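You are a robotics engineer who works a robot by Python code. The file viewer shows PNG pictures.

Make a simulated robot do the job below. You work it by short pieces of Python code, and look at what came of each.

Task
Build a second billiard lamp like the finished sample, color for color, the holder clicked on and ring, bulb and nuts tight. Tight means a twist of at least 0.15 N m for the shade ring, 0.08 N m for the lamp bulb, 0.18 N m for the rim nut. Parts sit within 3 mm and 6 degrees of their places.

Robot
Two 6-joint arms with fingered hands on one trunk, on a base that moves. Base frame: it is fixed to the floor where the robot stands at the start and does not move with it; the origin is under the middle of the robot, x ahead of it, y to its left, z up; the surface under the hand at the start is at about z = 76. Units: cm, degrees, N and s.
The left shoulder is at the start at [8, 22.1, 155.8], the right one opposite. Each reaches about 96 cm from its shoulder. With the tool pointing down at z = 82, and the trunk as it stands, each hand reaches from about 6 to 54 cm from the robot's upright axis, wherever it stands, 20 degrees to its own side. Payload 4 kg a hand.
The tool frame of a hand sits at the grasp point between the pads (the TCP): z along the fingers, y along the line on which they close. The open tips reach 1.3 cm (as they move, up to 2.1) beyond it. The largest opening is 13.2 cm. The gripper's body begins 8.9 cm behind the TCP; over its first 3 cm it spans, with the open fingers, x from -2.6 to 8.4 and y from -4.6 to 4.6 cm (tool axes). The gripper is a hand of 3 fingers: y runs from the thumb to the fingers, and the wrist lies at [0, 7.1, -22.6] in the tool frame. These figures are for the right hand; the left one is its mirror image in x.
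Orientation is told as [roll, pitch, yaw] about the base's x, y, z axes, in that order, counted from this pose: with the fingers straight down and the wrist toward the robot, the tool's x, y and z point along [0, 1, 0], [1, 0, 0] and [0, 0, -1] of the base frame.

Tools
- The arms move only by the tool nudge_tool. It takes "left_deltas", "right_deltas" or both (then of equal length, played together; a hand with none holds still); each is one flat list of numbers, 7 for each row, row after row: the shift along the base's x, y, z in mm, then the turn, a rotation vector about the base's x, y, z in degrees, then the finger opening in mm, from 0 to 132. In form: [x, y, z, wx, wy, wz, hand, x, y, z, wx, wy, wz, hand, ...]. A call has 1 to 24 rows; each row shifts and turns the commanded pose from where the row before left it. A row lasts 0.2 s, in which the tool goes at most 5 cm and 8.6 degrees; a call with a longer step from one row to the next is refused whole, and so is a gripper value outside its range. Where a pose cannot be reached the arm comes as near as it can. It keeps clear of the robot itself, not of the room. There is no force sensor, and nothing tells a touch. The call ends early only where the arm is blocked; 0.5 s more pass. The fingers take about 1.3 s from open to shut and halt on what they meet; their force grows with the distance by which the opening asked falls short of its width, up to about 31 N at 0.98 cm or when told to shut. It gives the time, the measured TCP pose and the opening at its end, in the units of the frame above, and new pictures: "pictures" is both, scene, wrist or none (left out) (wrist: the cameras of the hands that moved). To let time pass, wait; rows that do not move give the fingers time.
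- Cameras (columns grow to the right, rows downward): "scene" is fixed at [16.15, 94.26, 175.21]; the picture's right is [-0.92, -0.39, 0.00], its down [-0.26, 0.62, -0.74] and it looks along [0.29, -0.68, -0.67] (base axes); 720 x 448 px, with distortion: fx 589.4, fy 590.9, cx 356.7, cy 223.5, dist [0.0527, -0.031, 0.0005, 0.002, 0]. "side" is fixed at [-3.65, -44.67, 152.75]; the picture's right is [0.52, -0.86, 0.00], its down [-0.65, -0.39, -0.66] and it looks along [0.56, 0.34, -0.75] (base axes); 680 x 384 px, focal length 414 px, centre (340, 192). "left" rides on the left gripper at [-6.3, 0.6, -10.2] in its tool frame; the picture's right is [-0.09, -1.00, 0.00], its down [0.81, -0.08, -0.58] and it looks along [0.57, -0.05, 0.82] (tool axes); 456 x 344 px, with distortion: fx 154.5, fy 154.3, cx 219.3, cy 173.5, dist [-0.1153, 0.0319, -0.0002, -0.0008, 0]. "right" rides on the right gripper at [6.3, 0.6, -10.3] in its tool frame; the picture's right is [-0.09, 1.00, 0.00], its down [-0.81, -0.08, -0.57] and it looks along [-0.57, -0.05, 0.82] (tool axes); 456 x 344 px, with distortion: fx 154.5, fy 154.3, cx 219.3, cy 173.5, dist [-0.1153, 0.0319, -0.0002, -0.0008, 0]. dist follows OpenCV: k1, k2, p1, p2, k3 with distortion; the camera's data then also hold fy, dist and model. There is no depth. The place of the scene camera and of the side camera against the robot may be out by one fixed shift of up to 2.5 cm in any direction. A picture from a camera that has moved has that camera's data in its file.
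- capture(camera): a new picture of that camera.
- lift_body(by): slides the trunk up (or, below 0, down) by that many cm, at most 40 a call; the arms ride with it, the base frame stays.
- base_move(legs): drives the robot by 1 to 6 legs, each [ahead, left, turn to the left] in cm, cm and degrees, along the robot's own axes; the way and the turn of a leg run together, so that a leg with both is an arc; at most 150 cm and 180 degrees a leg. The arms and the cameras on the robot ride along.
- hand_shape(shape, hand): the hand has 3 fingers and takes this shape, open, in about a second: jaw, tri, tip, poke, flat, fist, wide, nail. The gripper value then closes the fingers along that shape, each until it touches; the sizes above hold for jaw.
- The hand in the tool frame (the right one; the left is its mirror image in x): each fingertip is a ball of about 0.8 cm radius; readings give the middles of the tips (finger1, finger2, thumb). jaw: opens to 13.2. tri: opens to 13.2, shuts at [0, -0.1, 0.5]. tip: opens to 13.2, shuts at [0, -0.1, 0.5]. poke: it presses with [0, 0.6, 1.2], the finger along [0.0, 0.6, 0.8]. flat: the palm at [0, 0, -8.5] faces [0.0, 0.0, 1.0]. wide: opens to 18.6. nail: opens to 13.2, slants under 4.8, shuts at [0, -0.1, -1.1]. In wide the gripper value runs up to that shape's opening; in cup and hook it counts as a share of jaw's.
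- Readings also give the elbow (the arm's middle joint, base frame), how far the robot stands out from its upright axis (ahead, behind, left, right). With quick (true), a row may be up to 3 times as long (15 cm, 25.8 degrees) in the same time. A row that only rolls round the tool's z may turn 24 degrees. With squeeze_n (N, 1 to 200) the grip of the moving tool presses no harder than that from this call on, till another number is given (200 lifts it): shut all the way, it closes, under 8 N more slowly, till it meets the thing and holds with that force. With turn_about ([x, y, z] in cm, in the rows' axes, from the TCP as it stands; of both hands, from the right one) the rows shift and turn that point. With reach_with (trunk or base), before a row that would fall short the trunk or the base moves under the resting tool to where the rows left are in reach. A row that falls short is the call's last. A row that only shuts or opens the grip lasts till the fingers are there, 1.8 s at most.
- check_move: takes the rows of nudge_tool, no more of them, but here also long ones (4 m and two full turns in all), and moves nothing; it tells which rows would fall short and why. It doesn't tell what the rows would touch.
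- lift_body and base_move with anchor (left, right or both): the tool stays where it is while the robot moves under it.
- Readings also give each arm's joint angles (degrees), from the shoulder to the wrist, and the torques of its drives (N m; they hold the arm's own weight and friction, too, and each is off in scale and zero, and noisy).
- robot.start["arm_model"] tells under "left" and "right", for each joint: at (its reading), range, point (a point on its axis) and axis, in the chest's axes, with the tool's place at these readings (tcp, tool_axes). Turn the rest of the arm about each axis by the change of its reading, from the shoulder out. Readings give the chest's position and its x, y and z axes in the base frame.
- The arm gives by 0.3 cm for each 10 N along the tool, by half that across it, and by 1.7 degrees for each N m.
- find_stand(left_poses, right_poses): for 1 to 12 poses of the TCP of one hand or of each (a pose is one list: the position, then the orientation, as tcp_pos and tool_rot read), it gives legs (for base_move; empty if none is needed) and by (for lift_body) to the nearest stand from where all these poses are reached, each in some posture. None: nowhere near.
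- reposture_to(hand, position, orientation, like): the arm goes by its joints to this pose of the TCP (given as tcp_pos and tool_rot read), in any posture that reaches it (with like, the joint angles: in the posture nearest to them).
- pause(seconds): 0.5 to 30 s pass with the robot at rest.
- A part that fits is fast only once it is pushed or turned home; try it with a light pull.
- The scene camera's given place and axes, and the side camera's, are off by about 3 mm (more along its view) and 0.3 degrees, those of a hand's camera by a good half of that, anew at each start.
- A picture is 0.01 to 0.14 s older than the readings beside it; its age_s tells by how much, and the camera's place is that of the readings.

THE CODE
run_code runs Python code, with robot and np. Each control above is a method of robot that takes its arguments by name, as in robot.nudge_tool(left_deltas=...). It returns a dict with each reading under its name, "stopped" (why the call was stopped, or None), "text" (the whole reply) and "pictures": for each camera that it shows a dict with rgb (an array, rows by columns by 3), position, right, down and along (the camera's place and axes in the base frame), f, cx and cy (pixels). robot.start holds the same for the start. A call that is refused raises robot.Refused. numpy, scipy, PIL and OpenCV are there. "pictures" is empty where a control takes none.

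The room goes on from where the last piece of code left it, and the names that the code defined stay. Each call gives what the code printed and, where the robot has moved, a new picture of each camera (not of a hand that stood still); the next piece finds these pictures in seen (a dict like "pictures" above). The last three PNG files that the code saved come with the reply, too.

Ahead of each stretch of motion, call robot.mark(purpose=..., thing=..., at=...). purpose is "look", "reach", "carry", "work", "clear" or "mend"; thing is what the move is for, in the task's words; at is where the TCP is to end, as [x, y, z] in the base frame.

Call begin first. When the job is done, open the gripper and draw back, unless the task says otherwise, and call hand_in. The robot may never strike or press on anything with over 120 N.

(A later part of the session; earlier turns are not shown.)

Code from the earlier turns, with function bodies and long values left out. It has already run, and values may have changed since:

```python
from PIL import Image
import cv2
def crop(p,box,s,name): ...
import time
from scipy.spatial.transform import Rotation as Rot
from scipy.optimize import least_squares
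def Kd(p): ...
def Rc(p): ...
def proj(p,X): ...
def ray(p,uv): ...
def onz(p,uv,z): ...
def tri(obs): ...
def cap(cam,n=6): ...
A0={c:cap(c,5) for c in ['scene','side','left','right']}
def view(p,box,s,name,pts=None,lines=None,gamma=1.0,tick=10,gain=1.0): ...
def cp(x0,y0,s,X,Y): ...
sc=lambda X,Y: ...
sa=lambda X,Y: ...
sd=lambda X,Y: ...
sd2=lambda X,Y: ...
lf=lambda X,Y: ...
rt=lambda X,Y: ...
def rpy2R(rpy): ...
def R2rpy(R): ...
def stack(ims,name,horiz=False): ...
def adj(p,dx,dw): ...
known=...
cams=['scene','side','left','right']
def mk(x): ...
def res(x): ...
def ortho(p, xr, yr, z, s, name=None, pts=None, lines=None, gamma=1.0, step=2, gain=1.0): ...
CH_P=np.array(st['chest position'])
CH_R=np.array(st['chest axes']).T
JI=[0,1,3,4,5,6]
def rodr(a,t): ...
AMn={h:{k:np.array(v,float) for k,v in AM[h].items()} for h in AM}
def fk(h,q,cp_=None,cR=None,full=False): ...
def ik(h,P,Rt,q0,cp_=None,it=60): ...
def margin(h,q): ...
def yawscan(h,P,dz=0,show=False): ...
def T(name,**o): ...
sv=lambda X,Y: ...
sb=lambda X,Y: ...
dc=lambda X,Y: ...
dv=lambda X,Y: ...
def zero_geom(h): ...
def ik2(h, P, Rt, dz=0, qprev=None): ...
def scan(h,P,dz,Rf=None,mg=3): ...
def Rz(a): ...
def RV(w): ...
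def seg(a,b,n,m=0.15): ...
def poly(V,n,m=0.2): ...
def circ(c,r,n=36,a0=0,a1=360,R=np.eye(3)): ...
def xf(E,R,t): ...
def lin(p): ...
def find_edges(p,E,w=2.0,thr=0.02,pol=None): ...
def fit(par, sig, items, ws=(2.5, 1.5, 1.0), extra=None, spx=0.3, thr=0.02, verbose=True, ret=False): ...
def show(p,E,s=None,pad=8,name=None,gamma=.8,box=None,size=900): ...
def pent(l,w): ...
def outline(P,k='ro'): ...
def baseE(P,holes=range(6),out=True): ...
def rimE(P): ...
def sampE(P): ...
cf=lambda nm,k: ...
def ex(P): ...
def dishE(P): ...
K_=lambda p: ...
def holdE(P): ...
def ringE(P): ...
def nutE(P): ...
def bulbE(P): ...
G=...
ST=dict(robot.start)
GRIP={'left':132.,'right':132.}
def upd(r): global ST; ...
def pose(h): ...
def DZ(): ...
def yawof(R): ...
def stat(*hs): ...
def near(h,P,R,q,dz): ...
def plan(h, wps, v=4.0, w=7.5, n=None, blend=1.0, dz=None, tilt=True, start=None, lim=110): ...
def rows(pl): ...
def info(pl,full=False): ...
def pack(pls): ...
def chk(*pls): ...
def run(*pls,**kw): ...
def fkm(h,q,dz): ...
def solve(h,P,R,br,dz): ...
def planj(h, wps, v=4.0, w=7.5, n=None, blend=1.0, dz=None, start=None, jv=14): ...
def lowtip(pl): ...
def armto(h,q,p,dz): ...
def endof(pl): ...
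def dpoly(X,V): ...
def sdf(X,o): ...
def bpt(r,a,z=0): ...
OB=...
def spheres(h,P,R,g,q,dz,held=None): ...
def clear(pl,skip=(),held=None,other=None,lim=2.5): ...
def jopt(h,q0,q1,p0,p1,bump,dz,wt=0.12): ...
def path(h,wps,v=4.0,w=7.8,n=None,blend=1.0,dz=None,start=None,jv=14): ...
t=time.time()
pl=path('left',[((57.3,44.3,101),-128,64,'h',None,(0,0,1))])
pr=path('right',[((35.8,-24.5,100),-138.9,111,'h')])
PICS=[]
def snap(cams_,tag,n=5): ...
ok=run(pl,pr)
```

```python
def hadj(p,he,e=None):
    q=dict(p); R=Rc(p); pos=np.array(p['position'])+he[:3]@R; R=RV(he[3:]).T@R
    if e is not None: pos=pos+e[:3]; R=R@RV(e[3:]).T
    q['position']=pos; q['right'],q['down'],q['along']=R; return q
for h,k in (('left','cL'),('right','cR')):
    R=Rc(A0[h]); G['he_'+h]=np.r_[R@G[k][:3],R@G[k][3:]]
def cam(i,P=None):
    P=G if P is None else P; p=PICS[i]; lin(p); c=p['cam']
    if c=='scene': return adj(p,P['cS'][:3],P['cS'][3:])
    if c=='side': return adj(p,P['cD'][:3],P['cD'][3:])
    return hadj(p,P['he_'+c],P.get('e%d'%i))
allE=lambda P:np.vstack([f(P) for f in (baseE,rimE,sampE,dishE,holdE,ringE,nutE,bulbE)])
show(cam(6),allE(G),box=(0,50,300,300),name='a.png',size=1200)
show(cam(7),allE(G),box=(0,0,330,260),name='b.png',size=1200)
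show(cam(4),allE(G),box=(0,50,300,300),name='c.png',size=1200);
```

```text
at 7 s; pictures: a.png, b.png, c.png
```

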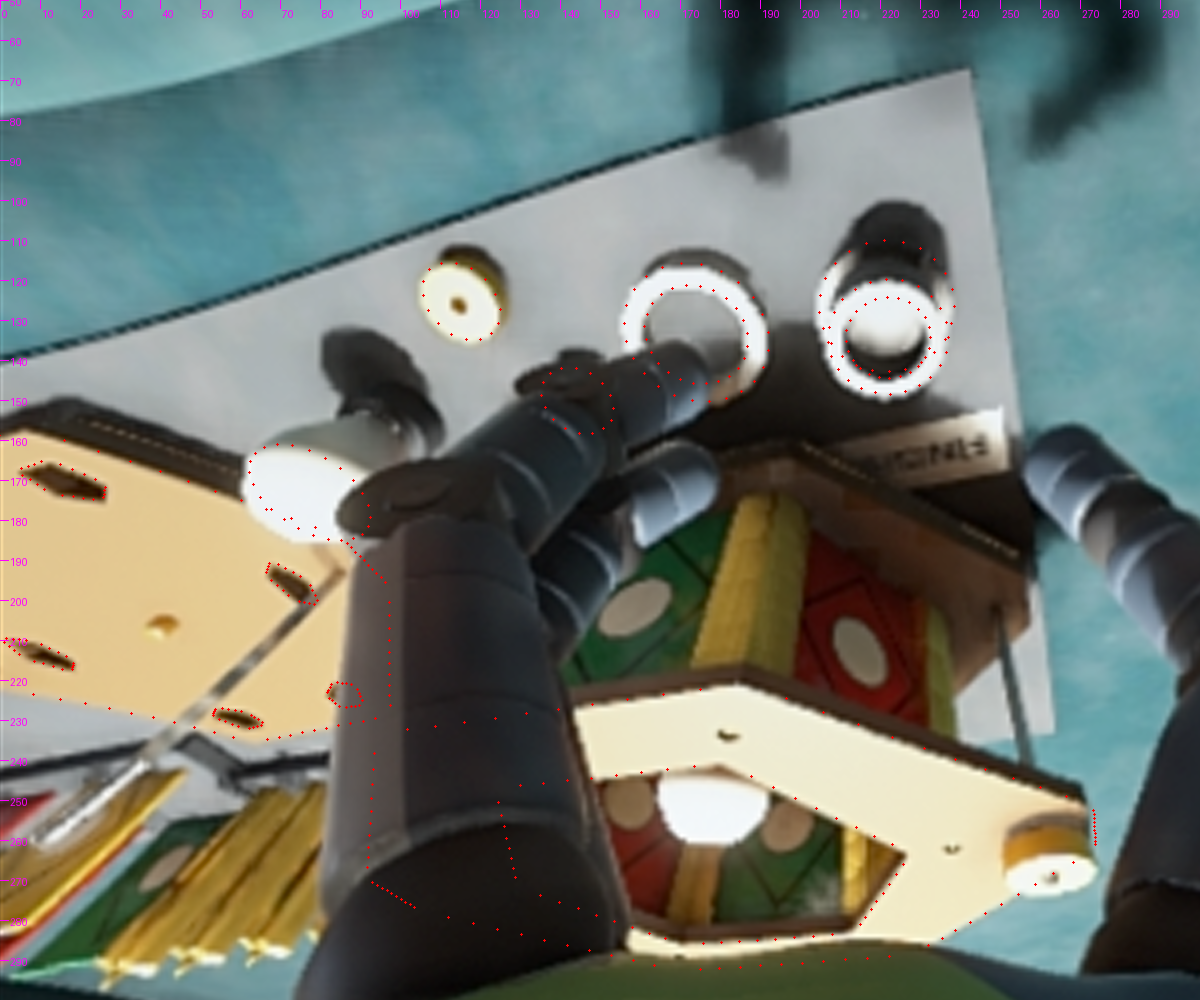

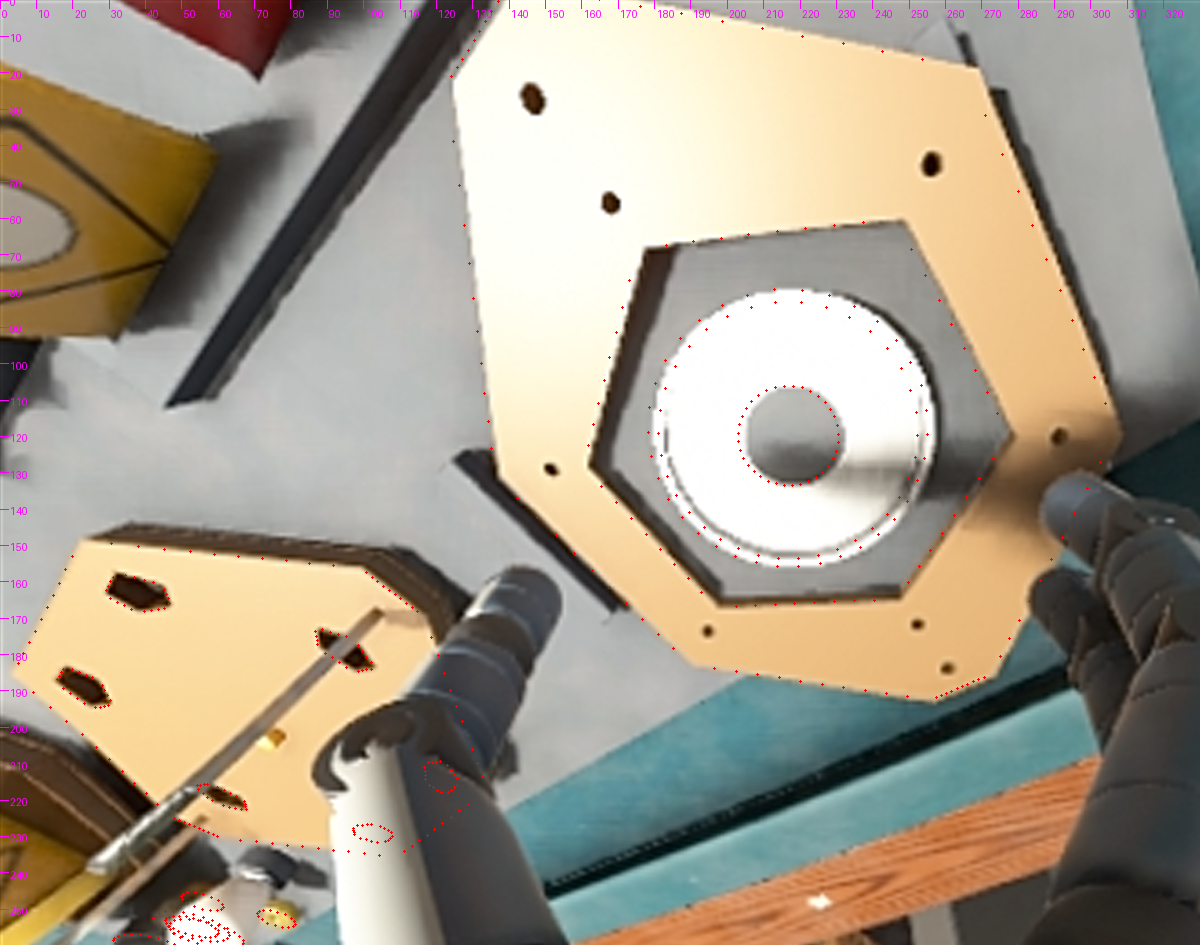

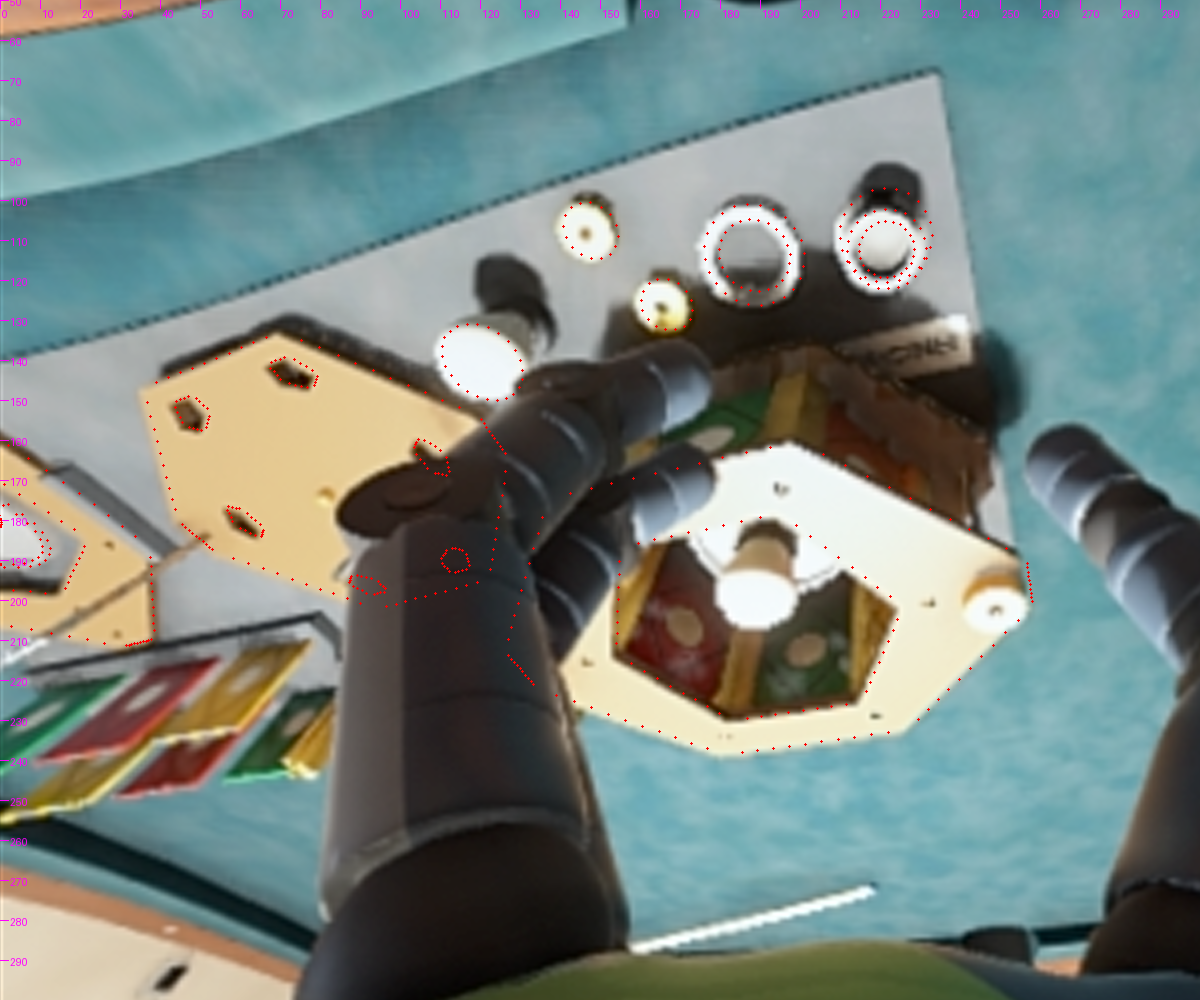

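```python
class Rec(dict):
    def __init__(s,d): super().__init__(d); s.used=set()
    def __getitem__(s,k): s.used.add(k); return super().__getitem__(k)
    def get(s,k,d=None): s.used.add(k); return super().get(k,d)
def fit(par,sig,items,ws=(2.0,1.2,0.8),extra=(),spx=0.3,thr=0.02,verbose=True,prior=None,its=3,wt=0.5,quiet=()):
    # items: (camfn, edgefn[, weight[, polarity]]); extra: functions P -> residuals
    P={k:(np.array(v,float) if np.ndim(v) else v) for k,v in par.items()}; keys=list(sig); idx={}; n=0
    for k in keys: m=np.size(P[k]); idx[k]=np.arange(n,n+m); n+=m
    vec=lambda Q:np.concatenate([np.atleast_1d(np.array(Q[k],float)).ravel() for k in keys])
    x=vec(P); x0=vec({**P,**(prior or {})}); sg=np.concatenate([np.broadcast_to(np.array(sig[k],float),(len(idx[k]),)) for k in keys])
    def put(x):
        Q=dict(P)
        for k in keys: Q[k]=x[idx[k]].reshape(np.shape(P[k])) if np.ndim(P[k]) else float(x[idx[k]][0])
        return Q
    def jac(f,Q):
        rc=Rec(Q); r=np.asarray(f(rc),float); cols=[];J=[]
        for k in keys:
            if k not in rc.used: continue
            for j,c in enumerate(idx[k]):
                Q2=dict(Q); d=1e-3
                if np.ndim(Q[k]): v=Q[k].copy(); v.flat[j]+=d; Q2[k]=v
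                else: Q2[k]=Q[k]+d
                J.append((np.asarray(f(Q2))-r)/d); cols.append(c)
        return r,np.array(J).T.reshape(len(r),len(cols)),np.array(cols,int)
    for w in ws:
        Q=put(x); fs=[]
        for it in items:
            cf_,ef=it[:2]; m,nn,ok,b=find_edges(cf_(Q),ef(Q),w,thr,it[3] if len(it)>3 else None)
            fs.append(((lambda Q,cf_=cf_,ef=ef,m=m[ok],nn=nn[ok],ok=ok:((proj(cf_(Q),ef(Q)[ok,:3])-m)*nn).sum(1)) if ok.any() else None,it[2] if len(it)>2 else 1.))
        for _ in range(its):
            Q=put(x); H=np.diag(1/sg**2); g=(x-x0)/sg**2; stt=[]
            for f,wi in fs:
                if f is None: stt.append((0,0)); continue
                r,J,c=jac(f,Q); s=spx*max(1,w/1.2); W=wt*wi/s**2/(1+(r/s)**2); stt.append((len(r),round(float(np.median(np.abs(r))),2)))
                H[np.ix_(c,c)]+=J.T@(W[:,None]*J); g[c]+=J.T@(W*r)
            for f in extra:
                r,J,c=jac(f,Q); H[np.ix_(c,c)]+=J.T@J; g[c]+=J.T@r
            x=x-np.linalg.solve(H,g)
    Q=put(x); sd_=np.sqrt(np.diag(np.linalg.inv(H)))
    if verbose:
        print('n,med:',' '.join('%d:%.2f'%s for s in stt))
        for k in keys:
            if k not in quiet: print('  ',k,np.round(Q[k],2 if np.size(Q[k])>1 else 3),'+-',sd_[idx[k]].round(2))
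        for f in extra: print('   extra',np.round(f(Q),1))
    return Q
def mkmask(i,grow=0.35):
    p=PICS[i]; h=p['cam']
    if h not in('left','right'): return
    s=p['st']; P=np.array(s[h+'_tcp_pos']); R=rpy2R(s[h+'_tool_rot']); m=np.zeros(p['rgb'].shape[:2],np.uint8); q=cam(i)
    for t in np.array(s[h+'_fingertips']):
        sg=1 if t[1]>0 else -1; 
        if abs(t[1])<.3: sg=1 if abs(t[0])>.5 else -1
        b=np.array([t[0],sg*2.9,-8.9]); d=t-b; kn=b+d*.56+np.array([0,sg*(1.9-0.2*abs(t[1])),0])
        for f in np.linspace(0,2,25):
            c=t+(kn-t)*f if f<=1 else kn+(b-kn)*(f-1); r=.8+grow*min(1,f*3+.3)+.35*min(f,1)
            X=P+R@c; v=X-q['position']; v/=np.linalg.norm(v); a=np.cross(v,[.3,.5,.8]); a/=np.linalg.norm(a); bb=np.cross(v,a); th=np.linspace(0,6.283,16)
            cv2.fillPoly(m,[proj(q,X+r*(np.outer(np.cos(th),a)+np.outer(np.sin(th),bb))).round().astype(np.int32)],1)
    m[268:]=1; p['mask']=m>0
for i in range(len(PICS)): mkmask(i)
def mview(i):
    a=PICS[i]['rgb'].copy(); a[PICS[i]['mask'],0]=160; return Image.fromarray(a)
stack([mview(i) for i in (2,6,7)],'a.png',True)
CI=lambda i:(lambda P:cam(i,P))
for i in range(2,8): G['e%d'%i]=np.zeros(6)
small=lambda P:np.vstack([holdE(P),ringE(P),nutE(P)])
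items=[(CI(i),baseE) for i in (0,1,2,3,4,5,6,7)]+[(CI(i),rimE) for i in (0,1,3,5,7)]+[(CI(i),sampE) for i in (0,1,2,4,6)]+[(CI(i),dishE) for i in (0,1,3,5,7)]+[(CI(i),small) for i in (0,1,4,6)]
def ex(P): return np.concatenate([(proj(cam(0 if c=='scene' else 1,P),Xk)[0]-uv)/0.7 for c,Xk,uv in known])
def shift(P): return np.r_[(P['cS'][:3]-P['cD'][:3])/.45]
ES=[.04]*3+[.07]*3
sig=dict(bc=.5,bth=2,hl=.2,hw=.2,rv=.2,ro=.3,ex=.3,ey=.3,ri=.3,rc=.5,rth=2,rt=2,sc=.5,sth=2,cS=[2]*3+[.3]*3,cD=[2]*3+[.3]*3,he_left=.2,he_right=.2,dc=.3,drh=.2,dro=.3,dzl=.3,dri=.3,hc=.3,hro=.2,hri=.2,hfr=.3,hfz=.4,gc=.3,gro=.2,gri=.2,n1=.3,n2=.3,nr=.2,**{'e%d'%i:ES for i in range(2,8)})
def zeros(P): return {k:np.zeros(6) for k in P if k.startswith('he_') or (k[0]=='e' and k[1:].isdigit()) or k in('cS','cD')}
t=time.time(); G=fit(G,sig,items,extra=[ex,shift],prior=zeros(G)); print(time.time()-t)
```

```text
n,med: 197:0.09 195:0.10 167:0.14 16:0.10 125:0.10 133:0.11 95:0.13 132:0.09 127:0.09 128:0.16 109:0.10 128:0.11 113:0.11 116:0.10 115:0.17 81:0.10 68:0.11 20:0.08 90:0.11 88:0.19 76:0.17 79:0.17 90:0.17 141:0.10 139:0.17 128:0.15 101:0.14
   bc [50.25  3.9  78.97] +- [0.02 0.02 0.06]
   bth 74.698 +- [0.06]
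   hl 1.432 +- [0.01]
   hw 0.641 +- [0.01]
   rv 9.502 +- [0.01]
   ro 11.803 +- [0.01]
   ex 14.201 +- [0.01]
   ey 1.6 +- [0.01]
   ri 7.981 +- [0.01]
   rc [ 35.77 -24.5   78.45] +- [0.04 0.04 0.06]
   rth -18.897 +- [0.09]
   rt [-4.47  1.4 ] +- [0.09 0.07]
   sc [68.2  29.59 89.79] +- [0.03 0.03 0.06]
   sth 71.805 +- [0.13]
   cS [ 0.04  0.86 -1.27 -0.1   0.07  0.08] +- [0.14 0.11 0.16 0.05 0.06 0.05]
   cD [-0.05  0.63 -1.01  0.05  0.2  -0.05] +- [0.11 0.1  0.12 0.05 0.08 0.05]
   he_left [ 0.1  -0.16 -0.09 -0.05  0.09 -0.01] +- [0.04 0.05 0.05 0.06 0.06 0.06]
   he_right [ 0.1   0.11 -0.29 -0.06  0.08 -0.08] +- [0.04 0.05 0.05 0.07 0.06 0.07]
   dc [ 35.77 -24.54  77.05] +- [0.04 0.04 0.06]
   drh 1.928 +- [0.01]
   dro 5.228 +- [0.01]
   dzl 77.889 +- [0.06]
   dri 4.877 +- [0.02]
   hc [57.68 44.45 80.98] +- [0.04 0.04 0.07]
   hro 1.899 +- [0.01]
   hri 1.343 +- [0.01]
   hfr 2.401 +- [0.01]
   hfz 77.985 +- [0.07]
   gc [54.74 38.02 77.95] +- [0.04 0.04 0.06]
   gro 2.666 +- [0.01]
   gri 1.9 +- [0.01]
   n1 [48.8  31.62 78.02] +- [0.04 0.04 0.06]
   n2 [54.07 32.3  78.05] +- [0.04 0.04 0.07]
   nr 1.458 +- [0.01]
   e2 [ 0.01 -0.    0.02  0.03  0.    0.02] +- [0.04 0.04 0.03 0.05 0.06 0.05]
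   e3 [ 0.01  0.    0.05  0.01  0.04 -0.02] +- [0.04 0.04 0.03 0.06 0.06 0.05]
   e4 [ 0.04  0.03 -0.05  0.09 -0.01  0.02] +- [0.03 0.03 0.03 0.05 0.05 0.05]
   e5 [-0.06 -0.02 -0.02 -0.04  0.12 -0.06] +- [0.03 0.03 0.03 0.05 0.06 0.05]
   e6 [-0.03 -0.01  0.03 -0.07  0.03 -0.03] +- [0.03 0.03 0.03 0.05 0.06 0.05]
   e7 [ 0.06  0.02 -0.02  0.03 -0.08  0.1 ] +- [0.03 0.03 0.03 0.05 0.06 0.05]
   extra [-1.2 -0.3  0.2 -0.  -0.5  0.1 -0.5 -0.   0.2  0.1 -0.2  0.1 -0.  -1.
  0.6 -0.4 -0.6 -0.3]
   extra [ 0.2  0.5 -0.6]
16.208733320236206
at 7 s; pictures: a.png
```

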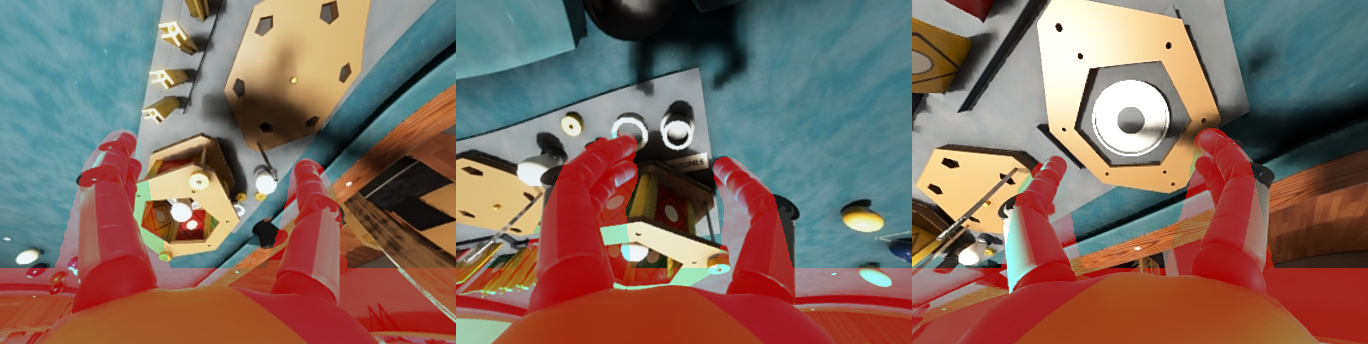

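```python
def toolpose(i):
    p=PICS[i]; h=p['cam']; s=p['st']; return np.array(s[h+'_tcp_pos']),rpy2R(s[h+'_tool_rot'])
def tcam(i,P=None):
    # the hand camera in its tool frame
    p=PICS[i]; lin(p); h=p['cam']; m=-1 if h=='left' else 1; q=dict(p); q.update(TC[h]); return hadj(q,(G if P is None else P)['he_'+h])
TC={}
for h in ('left','right'):
    v=[]
    for i,p in enumerate(PICS):
        if p['cam']==h:
            P,R=toolpose(i); v.append(np.r_[(p['position']-P)@R,(Rc(p)@R).ravel()])
    v=np.array(v); print(h,v.round(3)); m=v.mean(0); TC[h]=dict(position=m[:3],right=m[3:6],down=m[6:9],along=m[9:])
def onx(p,uv,x): v=ray(p,uv)[0]; return p['position']+v*(x-p['position'][0])/v[0]
for i,pts,x in ((6,[(105,174),(141,144)],-2.25),(2,[(96,176),(110,146)],-2.25),(3,[(335,168),(321,141)],2.25),(3,[(113,197)],1.05)):
    print(i,[onx(tcam(i),u,x).round(2) for u in pts])
stack([view(PICS[8],(205,275,305,375),7,None,gamma=.6),view(PICS[8],(435,85,535,185),7,None,gamma=.7)],'a.png',True)
```

```text
left [[-6.1920e+00  5.9000e-01 -1.0271e+01 -9.3000e-02 -9.9600e-01 -1.0000e-03
   8.1600e-01 -7.6000e-02 -5.7400e-01  5.7100e-01 -5.5000e-02  8.1900e-01]
 [-6.3870e+00  5.9400e-01 -1.0305e+01 -9.0000e-02 -9.9600e-01  3.0000e-03
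   8.1300e-01 -7.6000e-02 -5.7700e-01  5.7500e-01 -5.0000e-02  8.1600e-01]
 [-6.2970e+00  5.4500e-01 -1.0236e+01 -9.1000e-02 -9.9600e-01  3.0000e-03
   8.1400e-01 -7.6000e-02 -5.7600e-01  5.7400e-01 -5.1000e-02  8.1700e-01]]
right [[ 6.2580e+00  5.9200e-01 -1.0160e+01 -9.2000e-02  9.9600e-01 -2.0000e-03
  -8.1400e-01 -7.7000e-02 -5.7600e-01 -5.7300e-01 -5.1000e-02  8.1800e-01]
 [ 6.3350e+00  5.4500e-01 -1.0413e+01 -9.2000e-02  9.9600e-01  4.0000e-03
  -8.1600e-01 -7.3000e-02 -5.7300e-01 -5.7000e-01 -5.6000e-02  8.2000e-01]
 [ 6.2330e+00  6.9400e-01 -1.0321e+01 -9.4000e-02  9.9600e-01  0.0000e+00
  -8.1700e-01 -7.7000e-02 -5.7200e-01 -5.7000e-01 -5.4000e-02  8.2000e-01]]
6 [array([-2.25,  5.24, -4.94]), array([-2.25,  4.92, -1.72])]
2 [array([-2.25,  5.54, -5.14]), array([-2.25,  6.61, -2.26])]
3 [array([ 2.25,  5.68, -5.  ]), array([ 2.25,  6.63, -2.08])]
3 [array([ 1.05, -5.81, -4.58])]
at 7 s; pictures: a.png
```

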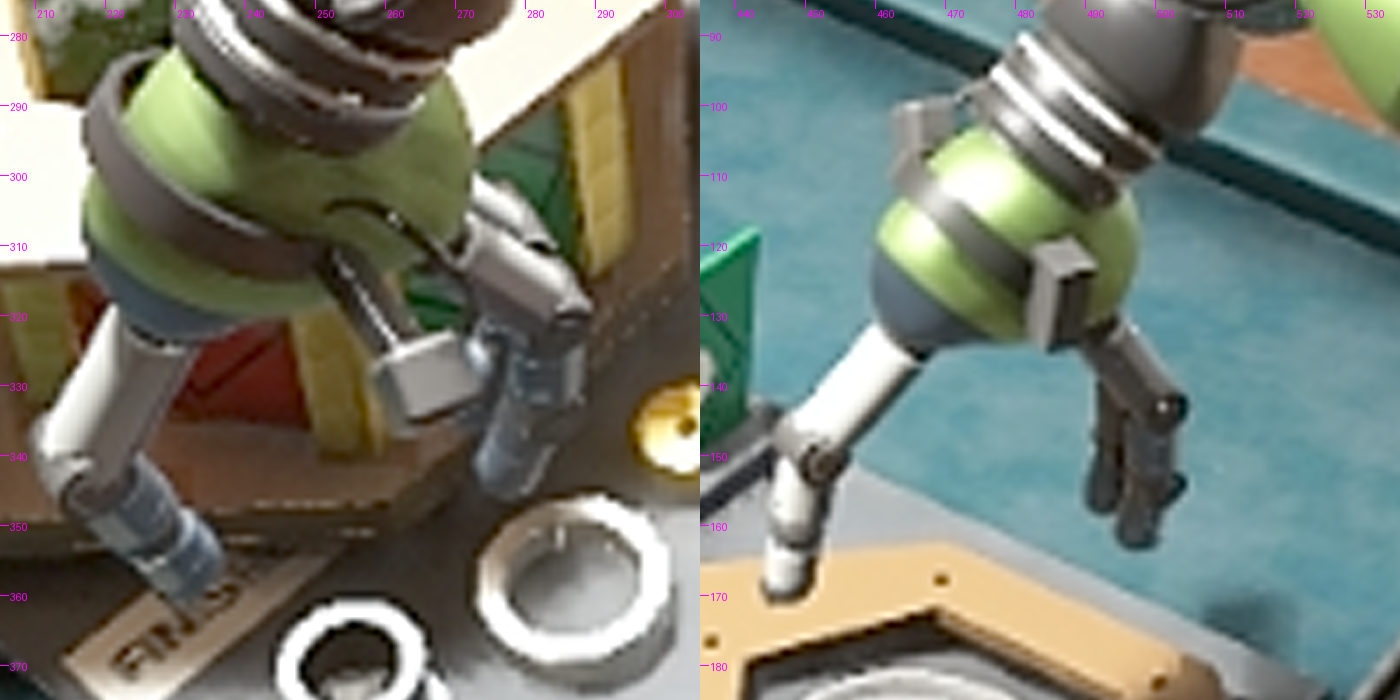

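```python
for a,b in ((4,6),(5,7)):
    print(PICS[a]['position'],PICS[b]['position'],PICS[b]['position']-PICS[a]['position'],toolpose(b)[0]-toolpose(a)[0],np.degrees(Rot.from_matrix(Rc(PICS[b]).T@Rc(PICS[a])).as_rotvec()).round(2))
    print(PICS[a]['st']['chest position'],PICS[b]['st']['chest position'],PICS[a]['st']['chest axes'],PICS[b]['st']['chest axes'])
    print('  by BA',cam(b)['position']-cam(a)['position'],np.degrees(Rot.from_matrix(Rc(cam(b)).T@Rc(cam(a))).as_rotvec()).round(2))
print(seen['left']['position'],seen['right']['position'])
for i in (2,4,6,3,5,7):
    s=PICS[i]['st'];h=PICS[i]['cam']; P,R=fk(h,s[h+'_joint angles'],np.array(s['chest position']),np.array(s['chest axes']).T); print(i,(toolpose(i)[0]-P).round(2),np.degrees(Rot.from_matrix(toolpose(i)[1]@R.T).as_rotvec()).round(2))
```

```text
[ 51.68  47.87 111.56] [51.73 47.89 99.54] [  0.05   0.02 -12.02] [ -0.04   0.05 -11.95] [ 0.16 -0.01  0.06]
[0.28, 0.06, 155.87] [0.21, 0.09, 143.9] [[1.0, 0.0, -0.0016], [0.0, 1.0, -0.0004], [0.0016, 0.0004, 1.0]] [[1.0, 0.0, -0.0018], [0.0, 1.0, -0.0005], [0.0018, 0.0005, 1.0]]
  by BA [ -0.02604085  -0.02020447 -11.93718667] [-0.01  0.02  0.01]
[ 39.45 -29.59 110.34] [ 39.35 -29.57  98.49] [ -0.1    0.02 -11.85] [  0.08   0.04 -11.76] [-0.17  0.12 -0.16]
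[0.28, 0.06, 155.87] [0.21, 0.09, 143.9] [[1.0, 0.0, -0.0016], [0.0, 1.0, -0.0004], [0.0016, 0.0004, 1.0]] [[1.0, 0.0, -0.0018], [0.0, 1.0, -0.0005], [0.0018, 0.0005, 1.0]]
  by BA [  0.01504653   0.05605479 -11.84358979] [-0.1  -0.08  0.01]
[51.73 47.89 99.54] [ 39.35 -29.57  98.49]
2 [ 0.32  0.02 -0.31] [0.1  0.08 0.01]
4 [ 0.37 -0.02 -0.19] [0.12 0.17 0.14]
6 [ 0.38 -0.   -0.22] [0.17 0.19 0.14]
3 [ 0.31  0.06 -0.25] [ 0.11  0.2  -0.  ]
5 [ 0.23  0.01 -0.3 ] [0.09 0.42 0.03]
7 [ 0.4  -0.04 -0.14] [ 0.06  0.38 -0.05]
at 7 s; pictures: none, as the robot has not moved
```

```python
for h,m in (('left',-1),('right',1)):
    Rm=Rc(dict(right=[-.092,.996*m,0],down=[-.815*m,-.075,-.574],along=[-.572*m,-.053,.819])); TC[h]=dict(position=np.array([6.28*m,.59,-10.26]),right=Rm[0],down=Rm[1],along=Rm[2])
def fuse(p):
    h=p['cam']; s=p['st']; P1=np.array(s[h+'_tcp_pos']); R1=rpy2R(s[h+'_tool_rot'])
    R2=Rc(p).T@Rc(TC[h]); R=Rot.from_matrix([R1,R2]).mean().as_matrix(); P2=p['position']-R@TC[h]['position']
    p['TP']=(P1*.6+P2*.4,R)
def toolpose(i,P=None):
    P=G if P is None else P; p=PICS[i]
    if 'TP' not in p: fuse(p)
    a,R=p['TP']; e=P.get('e%d'%i)
    return (a,R) if e is None else (a+e[:3],RV(e[3:])@R)
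def cam(i,P=None):
    P=G if P is None else P; p=PICS[i]; lin(p); c=p['cam']
    if c=='scene': return adj(p,P['cS'][:3],P['cS'][3:])
    if c=='side': return adj(p,P['cD'][:3],P['cD'][3:])
    q=tcam(i,P); a,R=toolpose(i,P); Rm=np.array([q['right'],q['down'],q['along']])@R.T
    q['position']=a+R@q['position']; q['right'],q['down'],q['along']=Rm; return q
def fingerpts(t,thumb):
    sg=-1 if thumb else 1; y=t[1]*sg; pip=np.array([t[0],sg*min(5.7,4.3+.25*y),-4.8]); b=np.array([t[0],sg*2.8,-9.2]); dip=t+(pip-t)*.44+[0,sg*max(0,.5-.02*y),0]
    return [np.array(t,float),dip,pip,b]
def mkmask(i,grow=0.3):
    p=PICS[i]; h=p['cam']
    if h not in('left','right'): return
    m=np.zeros(p['rgb'].shape[:2],np.uint8); q=tcam(i)
    for k,t in enumerate(np.array(p['st'][h+'_fingertips'])):
        J=fingerpts(t,k==2); rr=[.85+grow*.5,1.0+grow,1.2+grow,1.2+grow]
        for a in range(3):
            for f in np.linspace(0,1,8):
                X=J[a]+(J[a+1]-J[a])*f; r=rr[a]+(rr[a+1]-rr[a])*f; v=X-q['position']; v/=np.linalg.norm(v); a_=np.cross(v,[.3,.5,-.8]); a_/=np.linalg.norm(a_); bb=np.cross(v,a_); th=np.linspace(0,6.283,16)
                cv2.fillPoly(m,[proj(q,X+r*(np.outer(np.cos(th),a_)+np.outer(np.sin(th),bb))).round().astype(np.int32)],1)
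    m[268:]=1; p['mask']=m>0
def spheres(h,P,R,g,q,dz,held=None):
    y=g/20+.85; m=-1 if h=='left' else 1; s=[]
    for x,sg in ((1.2,1),(-1.2,1),(0,-1)):
        J=fingerpts(np.array([x,sg*y,.5]),sg<0); rr=[.8,.95,1.2,1.2]
        for a in range(3):
            for f in (0,.33,.67): s.append(np.r_[J[a]+(J[a+1]-J[a])*f,rr[a]+(rr[a+1]-rr[a])*f])
    s+=[[0,0,-12.8,4.7],[m*6.6,.6,-11,2.3],[m*6.6,.6,-13,2.3],[0,3.5,-18.3,4.5],[0,7.1,-22.6,5.5]]
    nm=['finger']*27+['palm','cam','cam','flange','wrist']
    if held is not None: s+=list(held); nm+=['held']*len(held)
    s=np.array(s,float); s[:,:3]=s[:,:3]@R.T+P
    if not np.isnan(q).any():
        pts=fk(h,q,CH_P+[0,0,dz],CH_R,True)[2]
        s=np.vstack([s]+[np.r_[pts[2]+(pts[4]-pts[2])*f,6.0] for f in (0,.25,.5,.75)]); nm+=['arm']*4
    return s,nm
for i in range(len(PICS)): mkmask(i)
ES=[.035]*3+[.07]*3
for i in range(2,8): sig['e%d'%i]=ES
G=fit(G,sig,items,extra=[ex,shift],prior=zeros(G),ws=(1.2,.8),quiet=['hl','hw','rv','ro','ex','ey','ri','hro','hri','hfr','gro','gri','nr','drh','dro','dri'])
def snap(cams_,tag,n=5):
    out=[]
    for c in cams_:
        p=cap(c,n if c in('left','right') else 2); p['cam']=c; p['tag']=tag; p['st']=dict(ST); PICS.append(p); i=len(PICS)-1; out.append(i)
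        if c in('left','right'): G['e%d'%i]=np.zeros(6); mkmask(i)
    print('pics',[(i,PICS[i]['cam']) for i in out]); return out
def pose(h):
    for i in range(len(PICS)-1,-1,-1):
        p=PICS[i]
        if p['cam']==h:
            if p['st'][h+'_tcp_pos']==ST[h+'_tcp_pos']: return toolpose(i)
            break
    return np.array(ST[h+'_tcp_pos'],float),rpy2R(ST[h+'_tool_rot'])
def grip(h,g,**kw):
    r=upd(robot.nudge_tool(**{h+'_deltas':[0,0,0,0,0,0,float(g)]},**kw)); GRIP[h]=float(g); print(' ',h,'width',ST[h+'_width'],'tips',ST[h+'_fingertips'],'tcp',ST[h+'_tcp_pos'],ST[h+'_tool_rot'])
def tipcircle(h):
    t=np.array(ST[h+'_fingertips'])[:,:2]; c=np.linalg.solve(2*(t[1:]-t[0]),(t[1:]**2).sum(1)-(t[0]**2).sum()); return c.round(2),round(float(np.linalg.norm(t[0]-c))-.8,2)
Rg=rpy2R([0,0,-128]); tgt=np.r_[G['hc'][:2],80.2]-Rg@[0,.09,0]
p2=path('left',[(tgt+[0,0,3],Rg,54),(tgt,Rg,52,'c',1.8)],v=3); info(p2); clear(p2,skip=['holder'])
run(p2); i=snap(['left'],'at holder')[0]
show(cam(i),np.vstack([holdE(G),ringE(G)]),box=(120,90,320,240),name='a.png',size=900);
```

```text
n,med: 197:0.09 195:0.10 167:0.15 16:0.09 103:0.09 135:0.10 75:0.13 131:0.08 127:0.08 128:0.16 110:0.09 128:0.11 115:0.11 117:0.09 116:0.18 90:0.11 78:0.11 25:0.09 82:0.09 88:0.16 88:0.16 84:0.17 95:0.15 142:0.10 138:0.17 127:0.15 102:0.14
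   bc [50.25  3.92 78.99] +- [0.02 0.02 0.05]
   bth 74.626 +- [0.06]
   rc [ 35.74 -24.45  78.48] +- [0.03 0.03 0.06]
   rth -18.961 +- [0.09]
   rt [-4.46  1.45] +- [0.09 0.07]
   sc [68.22 29.57 89.81] +- [0.03 0.03 0.06]
   sth 71.742 +- [0.12]
   cS [ 0.16  0.87 -1.29 -0.1   0.07  0.01] +- [0.13 0.1  0.15 0.05 0.06 0.05]
   cD [-0.05  0.7  -1.04  0.07  0.21 -0.11] +- [0.11 0.09 0.12 0.05 0.08 0.04]
   he_left [ 0.13 -0.11 -0.1  -0.08 -0.    0.01] +- [0.04 0.05 0.05 0.06 0.05 0.05]
   he_right [ 0.11  0.17 -0.3  -0.04  0.02 -0.  ] +- [0.03 0.05 0.05 0.07 0.05 0.06]
   dc [ 35.74 -24.49  77.07] +- [0.03 0.03 0.06]
   dzl 77.919 +- [0.06]
   hc [57.71 44.44 81.  ] +- [0.03 0.03 0.06]
   hfz 78.012 +- [0.07]
   gc [54.77 38.02 77.98] +- [0.03 0.03 0.06]
   n1 [48.82 31.63 78.05] +- [0.03 0.04 0.06]
   n2 [54.09 32.31 78.09] +- [0.04 0.04 0.07]
   e2 [-0.    0.    0.01 -0.01  0.04  0.04] +- [0.03 0.03 0.03 0.06 0.06 0.05]
   e3 [ 0.02 -0.    0.01  0.01 -0.03 -0.02] +- [0.03 0.03 0.03 0.06 0.06 0.05]
   e4 [ 0.02  0.03 -0.03  0.05 -0.01 -0.01] +- [0.03 0.03 0.03 0.05 0.06 0.05]
   e5 [-0.01 -0.    0.02  0.02  0.02 -0.04] +- [0.03 0.03 0.03 0.05 0.06 0.05]
   e6 [-0.03 -0.02  0.02 -0.09  0.01 -0.02] +- [0.03 0.03 0.03 0.05 0.06 0.05]
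   e7 [ 0.03  0.01 -0.02  0.01 -0.05  0.06] +- [0.03 0.03 0.02 0.05 0.06 0.05]
   extra [-1.2 -0.2  0.2  0.1 -0.7  0.1 -0.6 -0.   0.1  0.  -0.2  0.2  0.1 -1.1
  0.8 -0.5 -0.4 -0.3]
   extra [ 0.5  0.4 -0.6]
left 6 rows; max step 25.9 mm 0.2 deg min margin 26 max dq 5 end q [  20.   17.    0.   69.  -25.  -53. -139.] max tilt 0
  clear left {'ring': (1.1, 'finger', 6), 'tray': (2.1, 'finger', 6)}
  left at [57.87 44.35 80.1 ] [0.2, 0.0, -127.9] err [ 0.1  -0.16 -0.1 ] [-0.1 -0.2  0.1] w 5.27
pics [(10, 'left')]
at 9 s; pictures: scene, left, side, a.png
```

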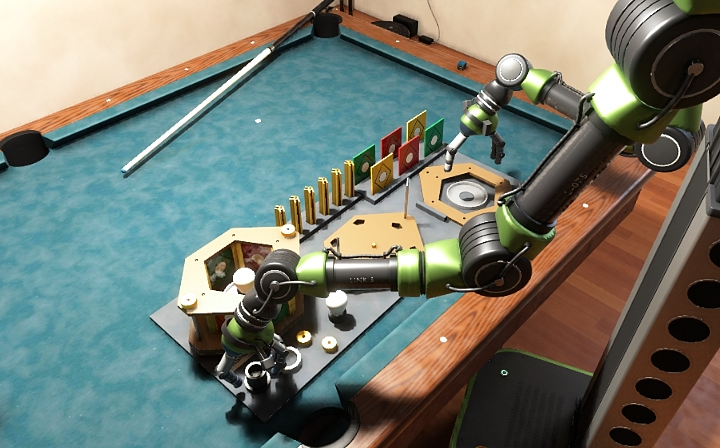

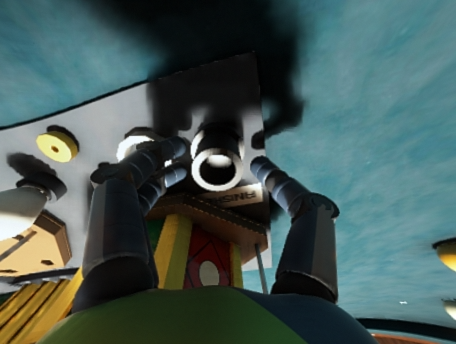

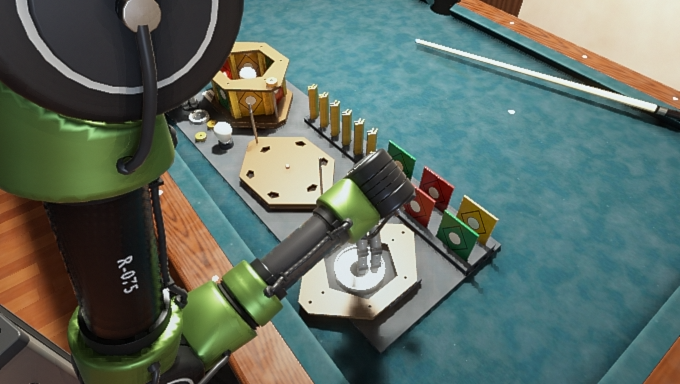

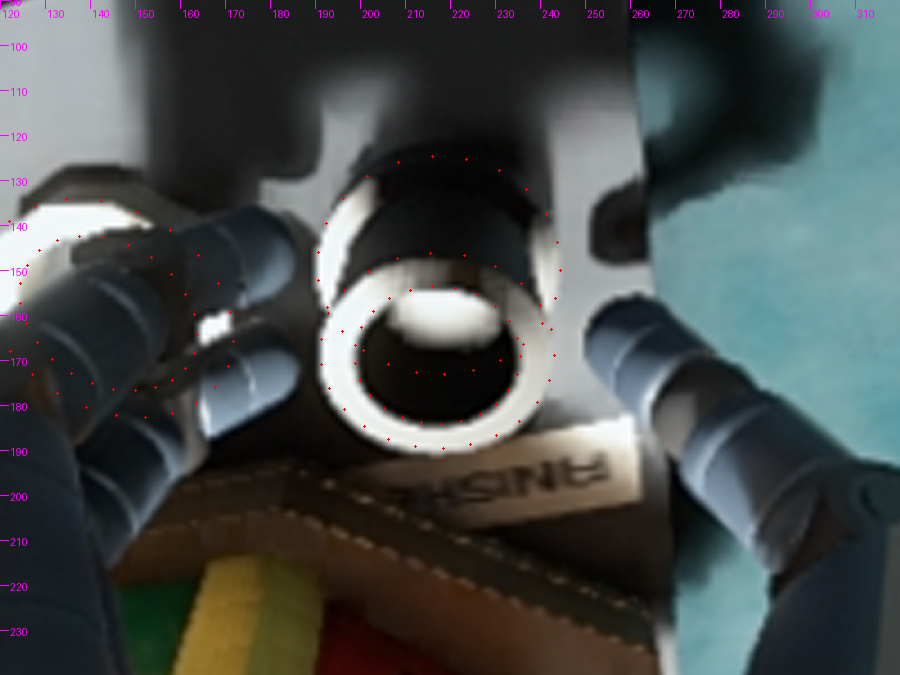

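```python
G=fit(G,dict(e10=ES,hro=.05,hri=.05),[(CI(10),holdE),(CI(10),nutE)],ws=(2,1.2),prior=zeros(G))
print(toolpose(10)[0])
grip('left',0); print(tipcircle('left')); stat('left')
i=snap(['left'],'holder gripped')[0]
def tE(P):
    R=RV(np.r_[P['ht'],0]); c=P['hh']
    return np.vstack([circ(c,P['hro'],36,R=R),circ(c,P['hri'],36,R=R),circ(c+R@[0,0,3.0],P['hfr'],36,R=R)[[0,1,2,3,4,32,33,34,35,14,15,16,17,18,19,20,21,22,23,24,25,26,27,28,10,11,12,13]]])
G.update(hh=np.array([0,.1,-.85]),ht=np.zeros(2))
TI=lambda i:(lambda P:tcam(i,P))
H=fit(G,dict(hh=.3,ht=2),[(TI(i),tE)])
show(tcam(i),tE(H),box=(140,100,300,220),name='a.png',size=900);
```

```text
n,med: 57:0.13 16:0.16
   e10 [-0.04  0.04 -0.04  0.01 -0.01  0.  ] +- [0.01 0.01 0.02 0.06 0.07 0.05]
   hro 1.89 +- [0.01]
   hri 1.359 +- [0.01]
[57.84807597 44.40916492 80.05653309]
  left width 3.05 tips [[-1.25, 2.28, 0.52], [1.15, 2.26, 0.48], [0.02, -2.2, 0.25]] tcp [57.87, 44.35, 80.08] [0.2, 0.1, -127.9]
(array([-0.07,  0.2 ]), 1.6)
left tcp [57.87, 44.35, 80.08] rot [0.2, 0.1, -127.9] w 3.05 jaw tips [[-1.25, 2.28, 0.52], [1.15, 2.26, 0.48], [0.02, -2.2, 0.25]] 
    q [20.3, 16.8, 0.0, 68.7, -25.0, -52.6, -138.6] tq [0.18, 14.69, 1.98, 8.17, -0.38, 0.37, -0.01]
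clock 10.9 dz -12.0 base [-0.05, 0.17, 0.0]
pics [(11, 'left')]
n,med: 47:0.07
   hh [-0.09  0.27 -1.05] +- [0.04 0.01 0.06]
   ht [1.64 0.4 ] +- [0.57 0.78]
at 11 s; pictures: scene, left, side, a.png
```

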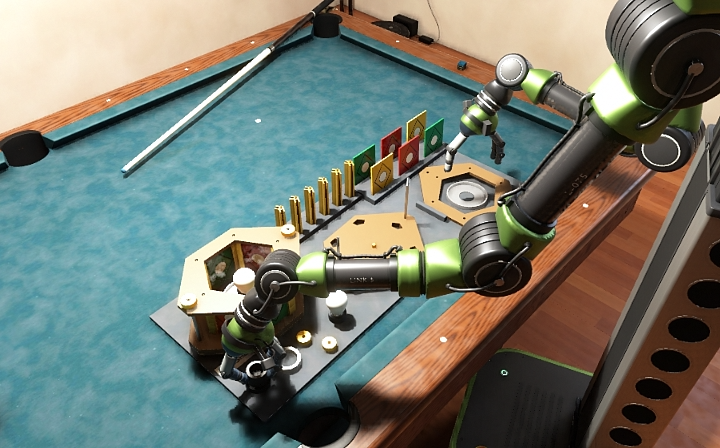

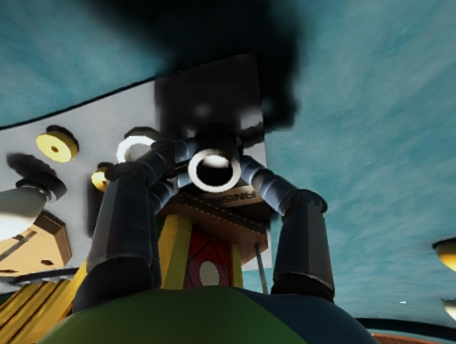

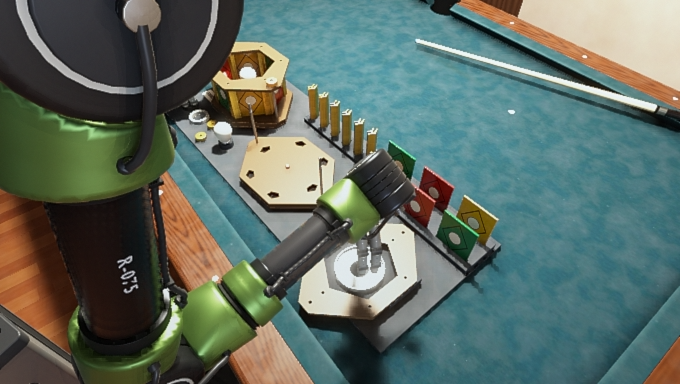

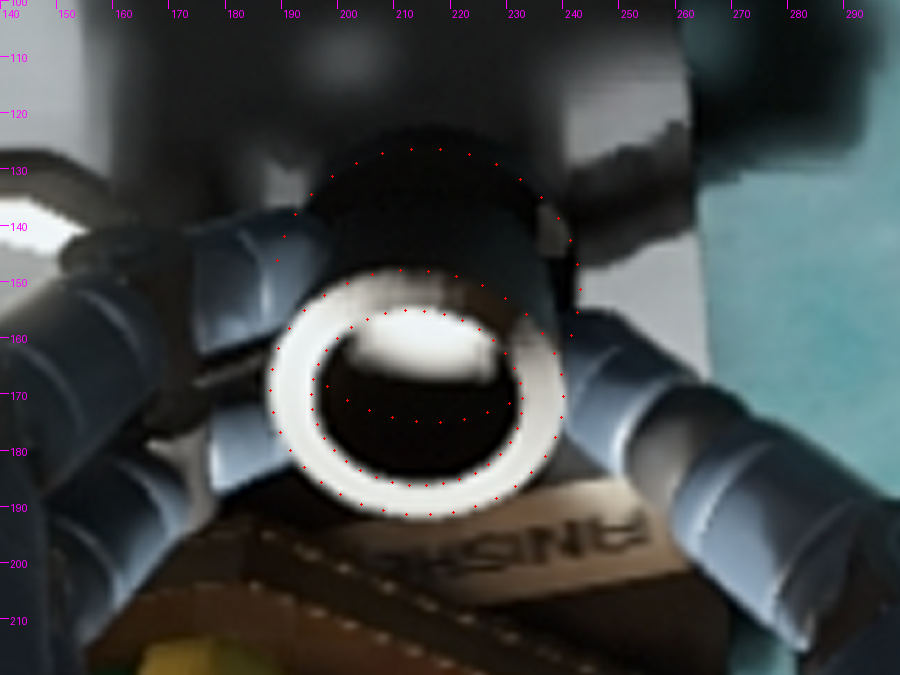

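```python
OB.pop('holder'); held=[[0,.2,1.5,2.4]]
Rg=pose('left')[1]; tgt=np.r_[G['bc'][:2],84.0]-rpy2R([0,0,-128])@[-.08,.22,0]
p2=path('left',[((57.5,44.3,84),None,None,'c',2.5),((45,33,88),None,None),((43.5,16,88),None,None),(tgt+[-1,1.5,2],-128,None),(tgt,None,None,'c',2)],blend=1.3); info(p2); clear(p2,held=held,skip=['tray'])
```

```text
left 18 rows; max step 37.8 mm 0.1 deg min margin 23 max dq 8 end q [-32.  10.   0.  85. -40. -90. -98.] max tilt 0
  clear left {'sample': (2.4, 'palm', 0), 'ring': (1.7, 'held', 0), 'base': (1.1, 'held', 18)}
at 11 s; pictures: none, as the robot has not moved
```

```python
robot.mark(purpose='carry',thing='holder',at=[50.3,4.1,82.2])
run(p2); i,j,k=snap(['left','scene','side'],'holder over stud')
G=fit(G,{'e%d'%i:ES},[(CI(i),baseE),(CI(i),sampE)],prior=zeros(G))
def tE(P):
    R=RV(np.r_[P['ht'],0]); c=P['hh']
    return np.vstack([circ(c,P['hro'],36,R=R),circ(c,P['hri'],36,R=R),circ(c+R@[0,0,4.2],P['hfr'],14,130,230,R=R)])
H=fit({**G,'hh':H['hh'],'ht':H['ht']},dict(hh=.1,ht=2),[(TI(i),tE)])
def inw(i,f): return lambda P:xf(f(P),toolpose(i,P)[1],toolpose(i,P)[0])
E=np.vstack([inw(i,tE)(H),baseE(G)])
show(cam(i),E,box=(110,50,330,230),name='a.png',size=1100);
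stack([show(cam(j),E,size=600),show(cam(k),E,size=600)],'b.png',True)
```

```text
left at [50.53  4.02 84.11] [0.1, 0.0, -128.2] err [ 0.08 -0.03  0.11] [-0.1 -0.1 -0.2] w 3.05
pics [(12, 'left'), (13, 'scene'), (14, 'side')]
n,med: 129:0.18 0:0.00
   e12 [-0.07  0.08  0.02  0.03  0.04  0.06] +- [0.01 0.01 0.01 0.05 0.06 0.04]
n,med: 51:0.11
   hh [-0.08  0.27 -1.05] +- [0.02 0.01 0.03]
   ht [2.44 0.23] +- [0.41 0.26]
at 16 s; pictures: scene, left, side, a.png, b.png
```

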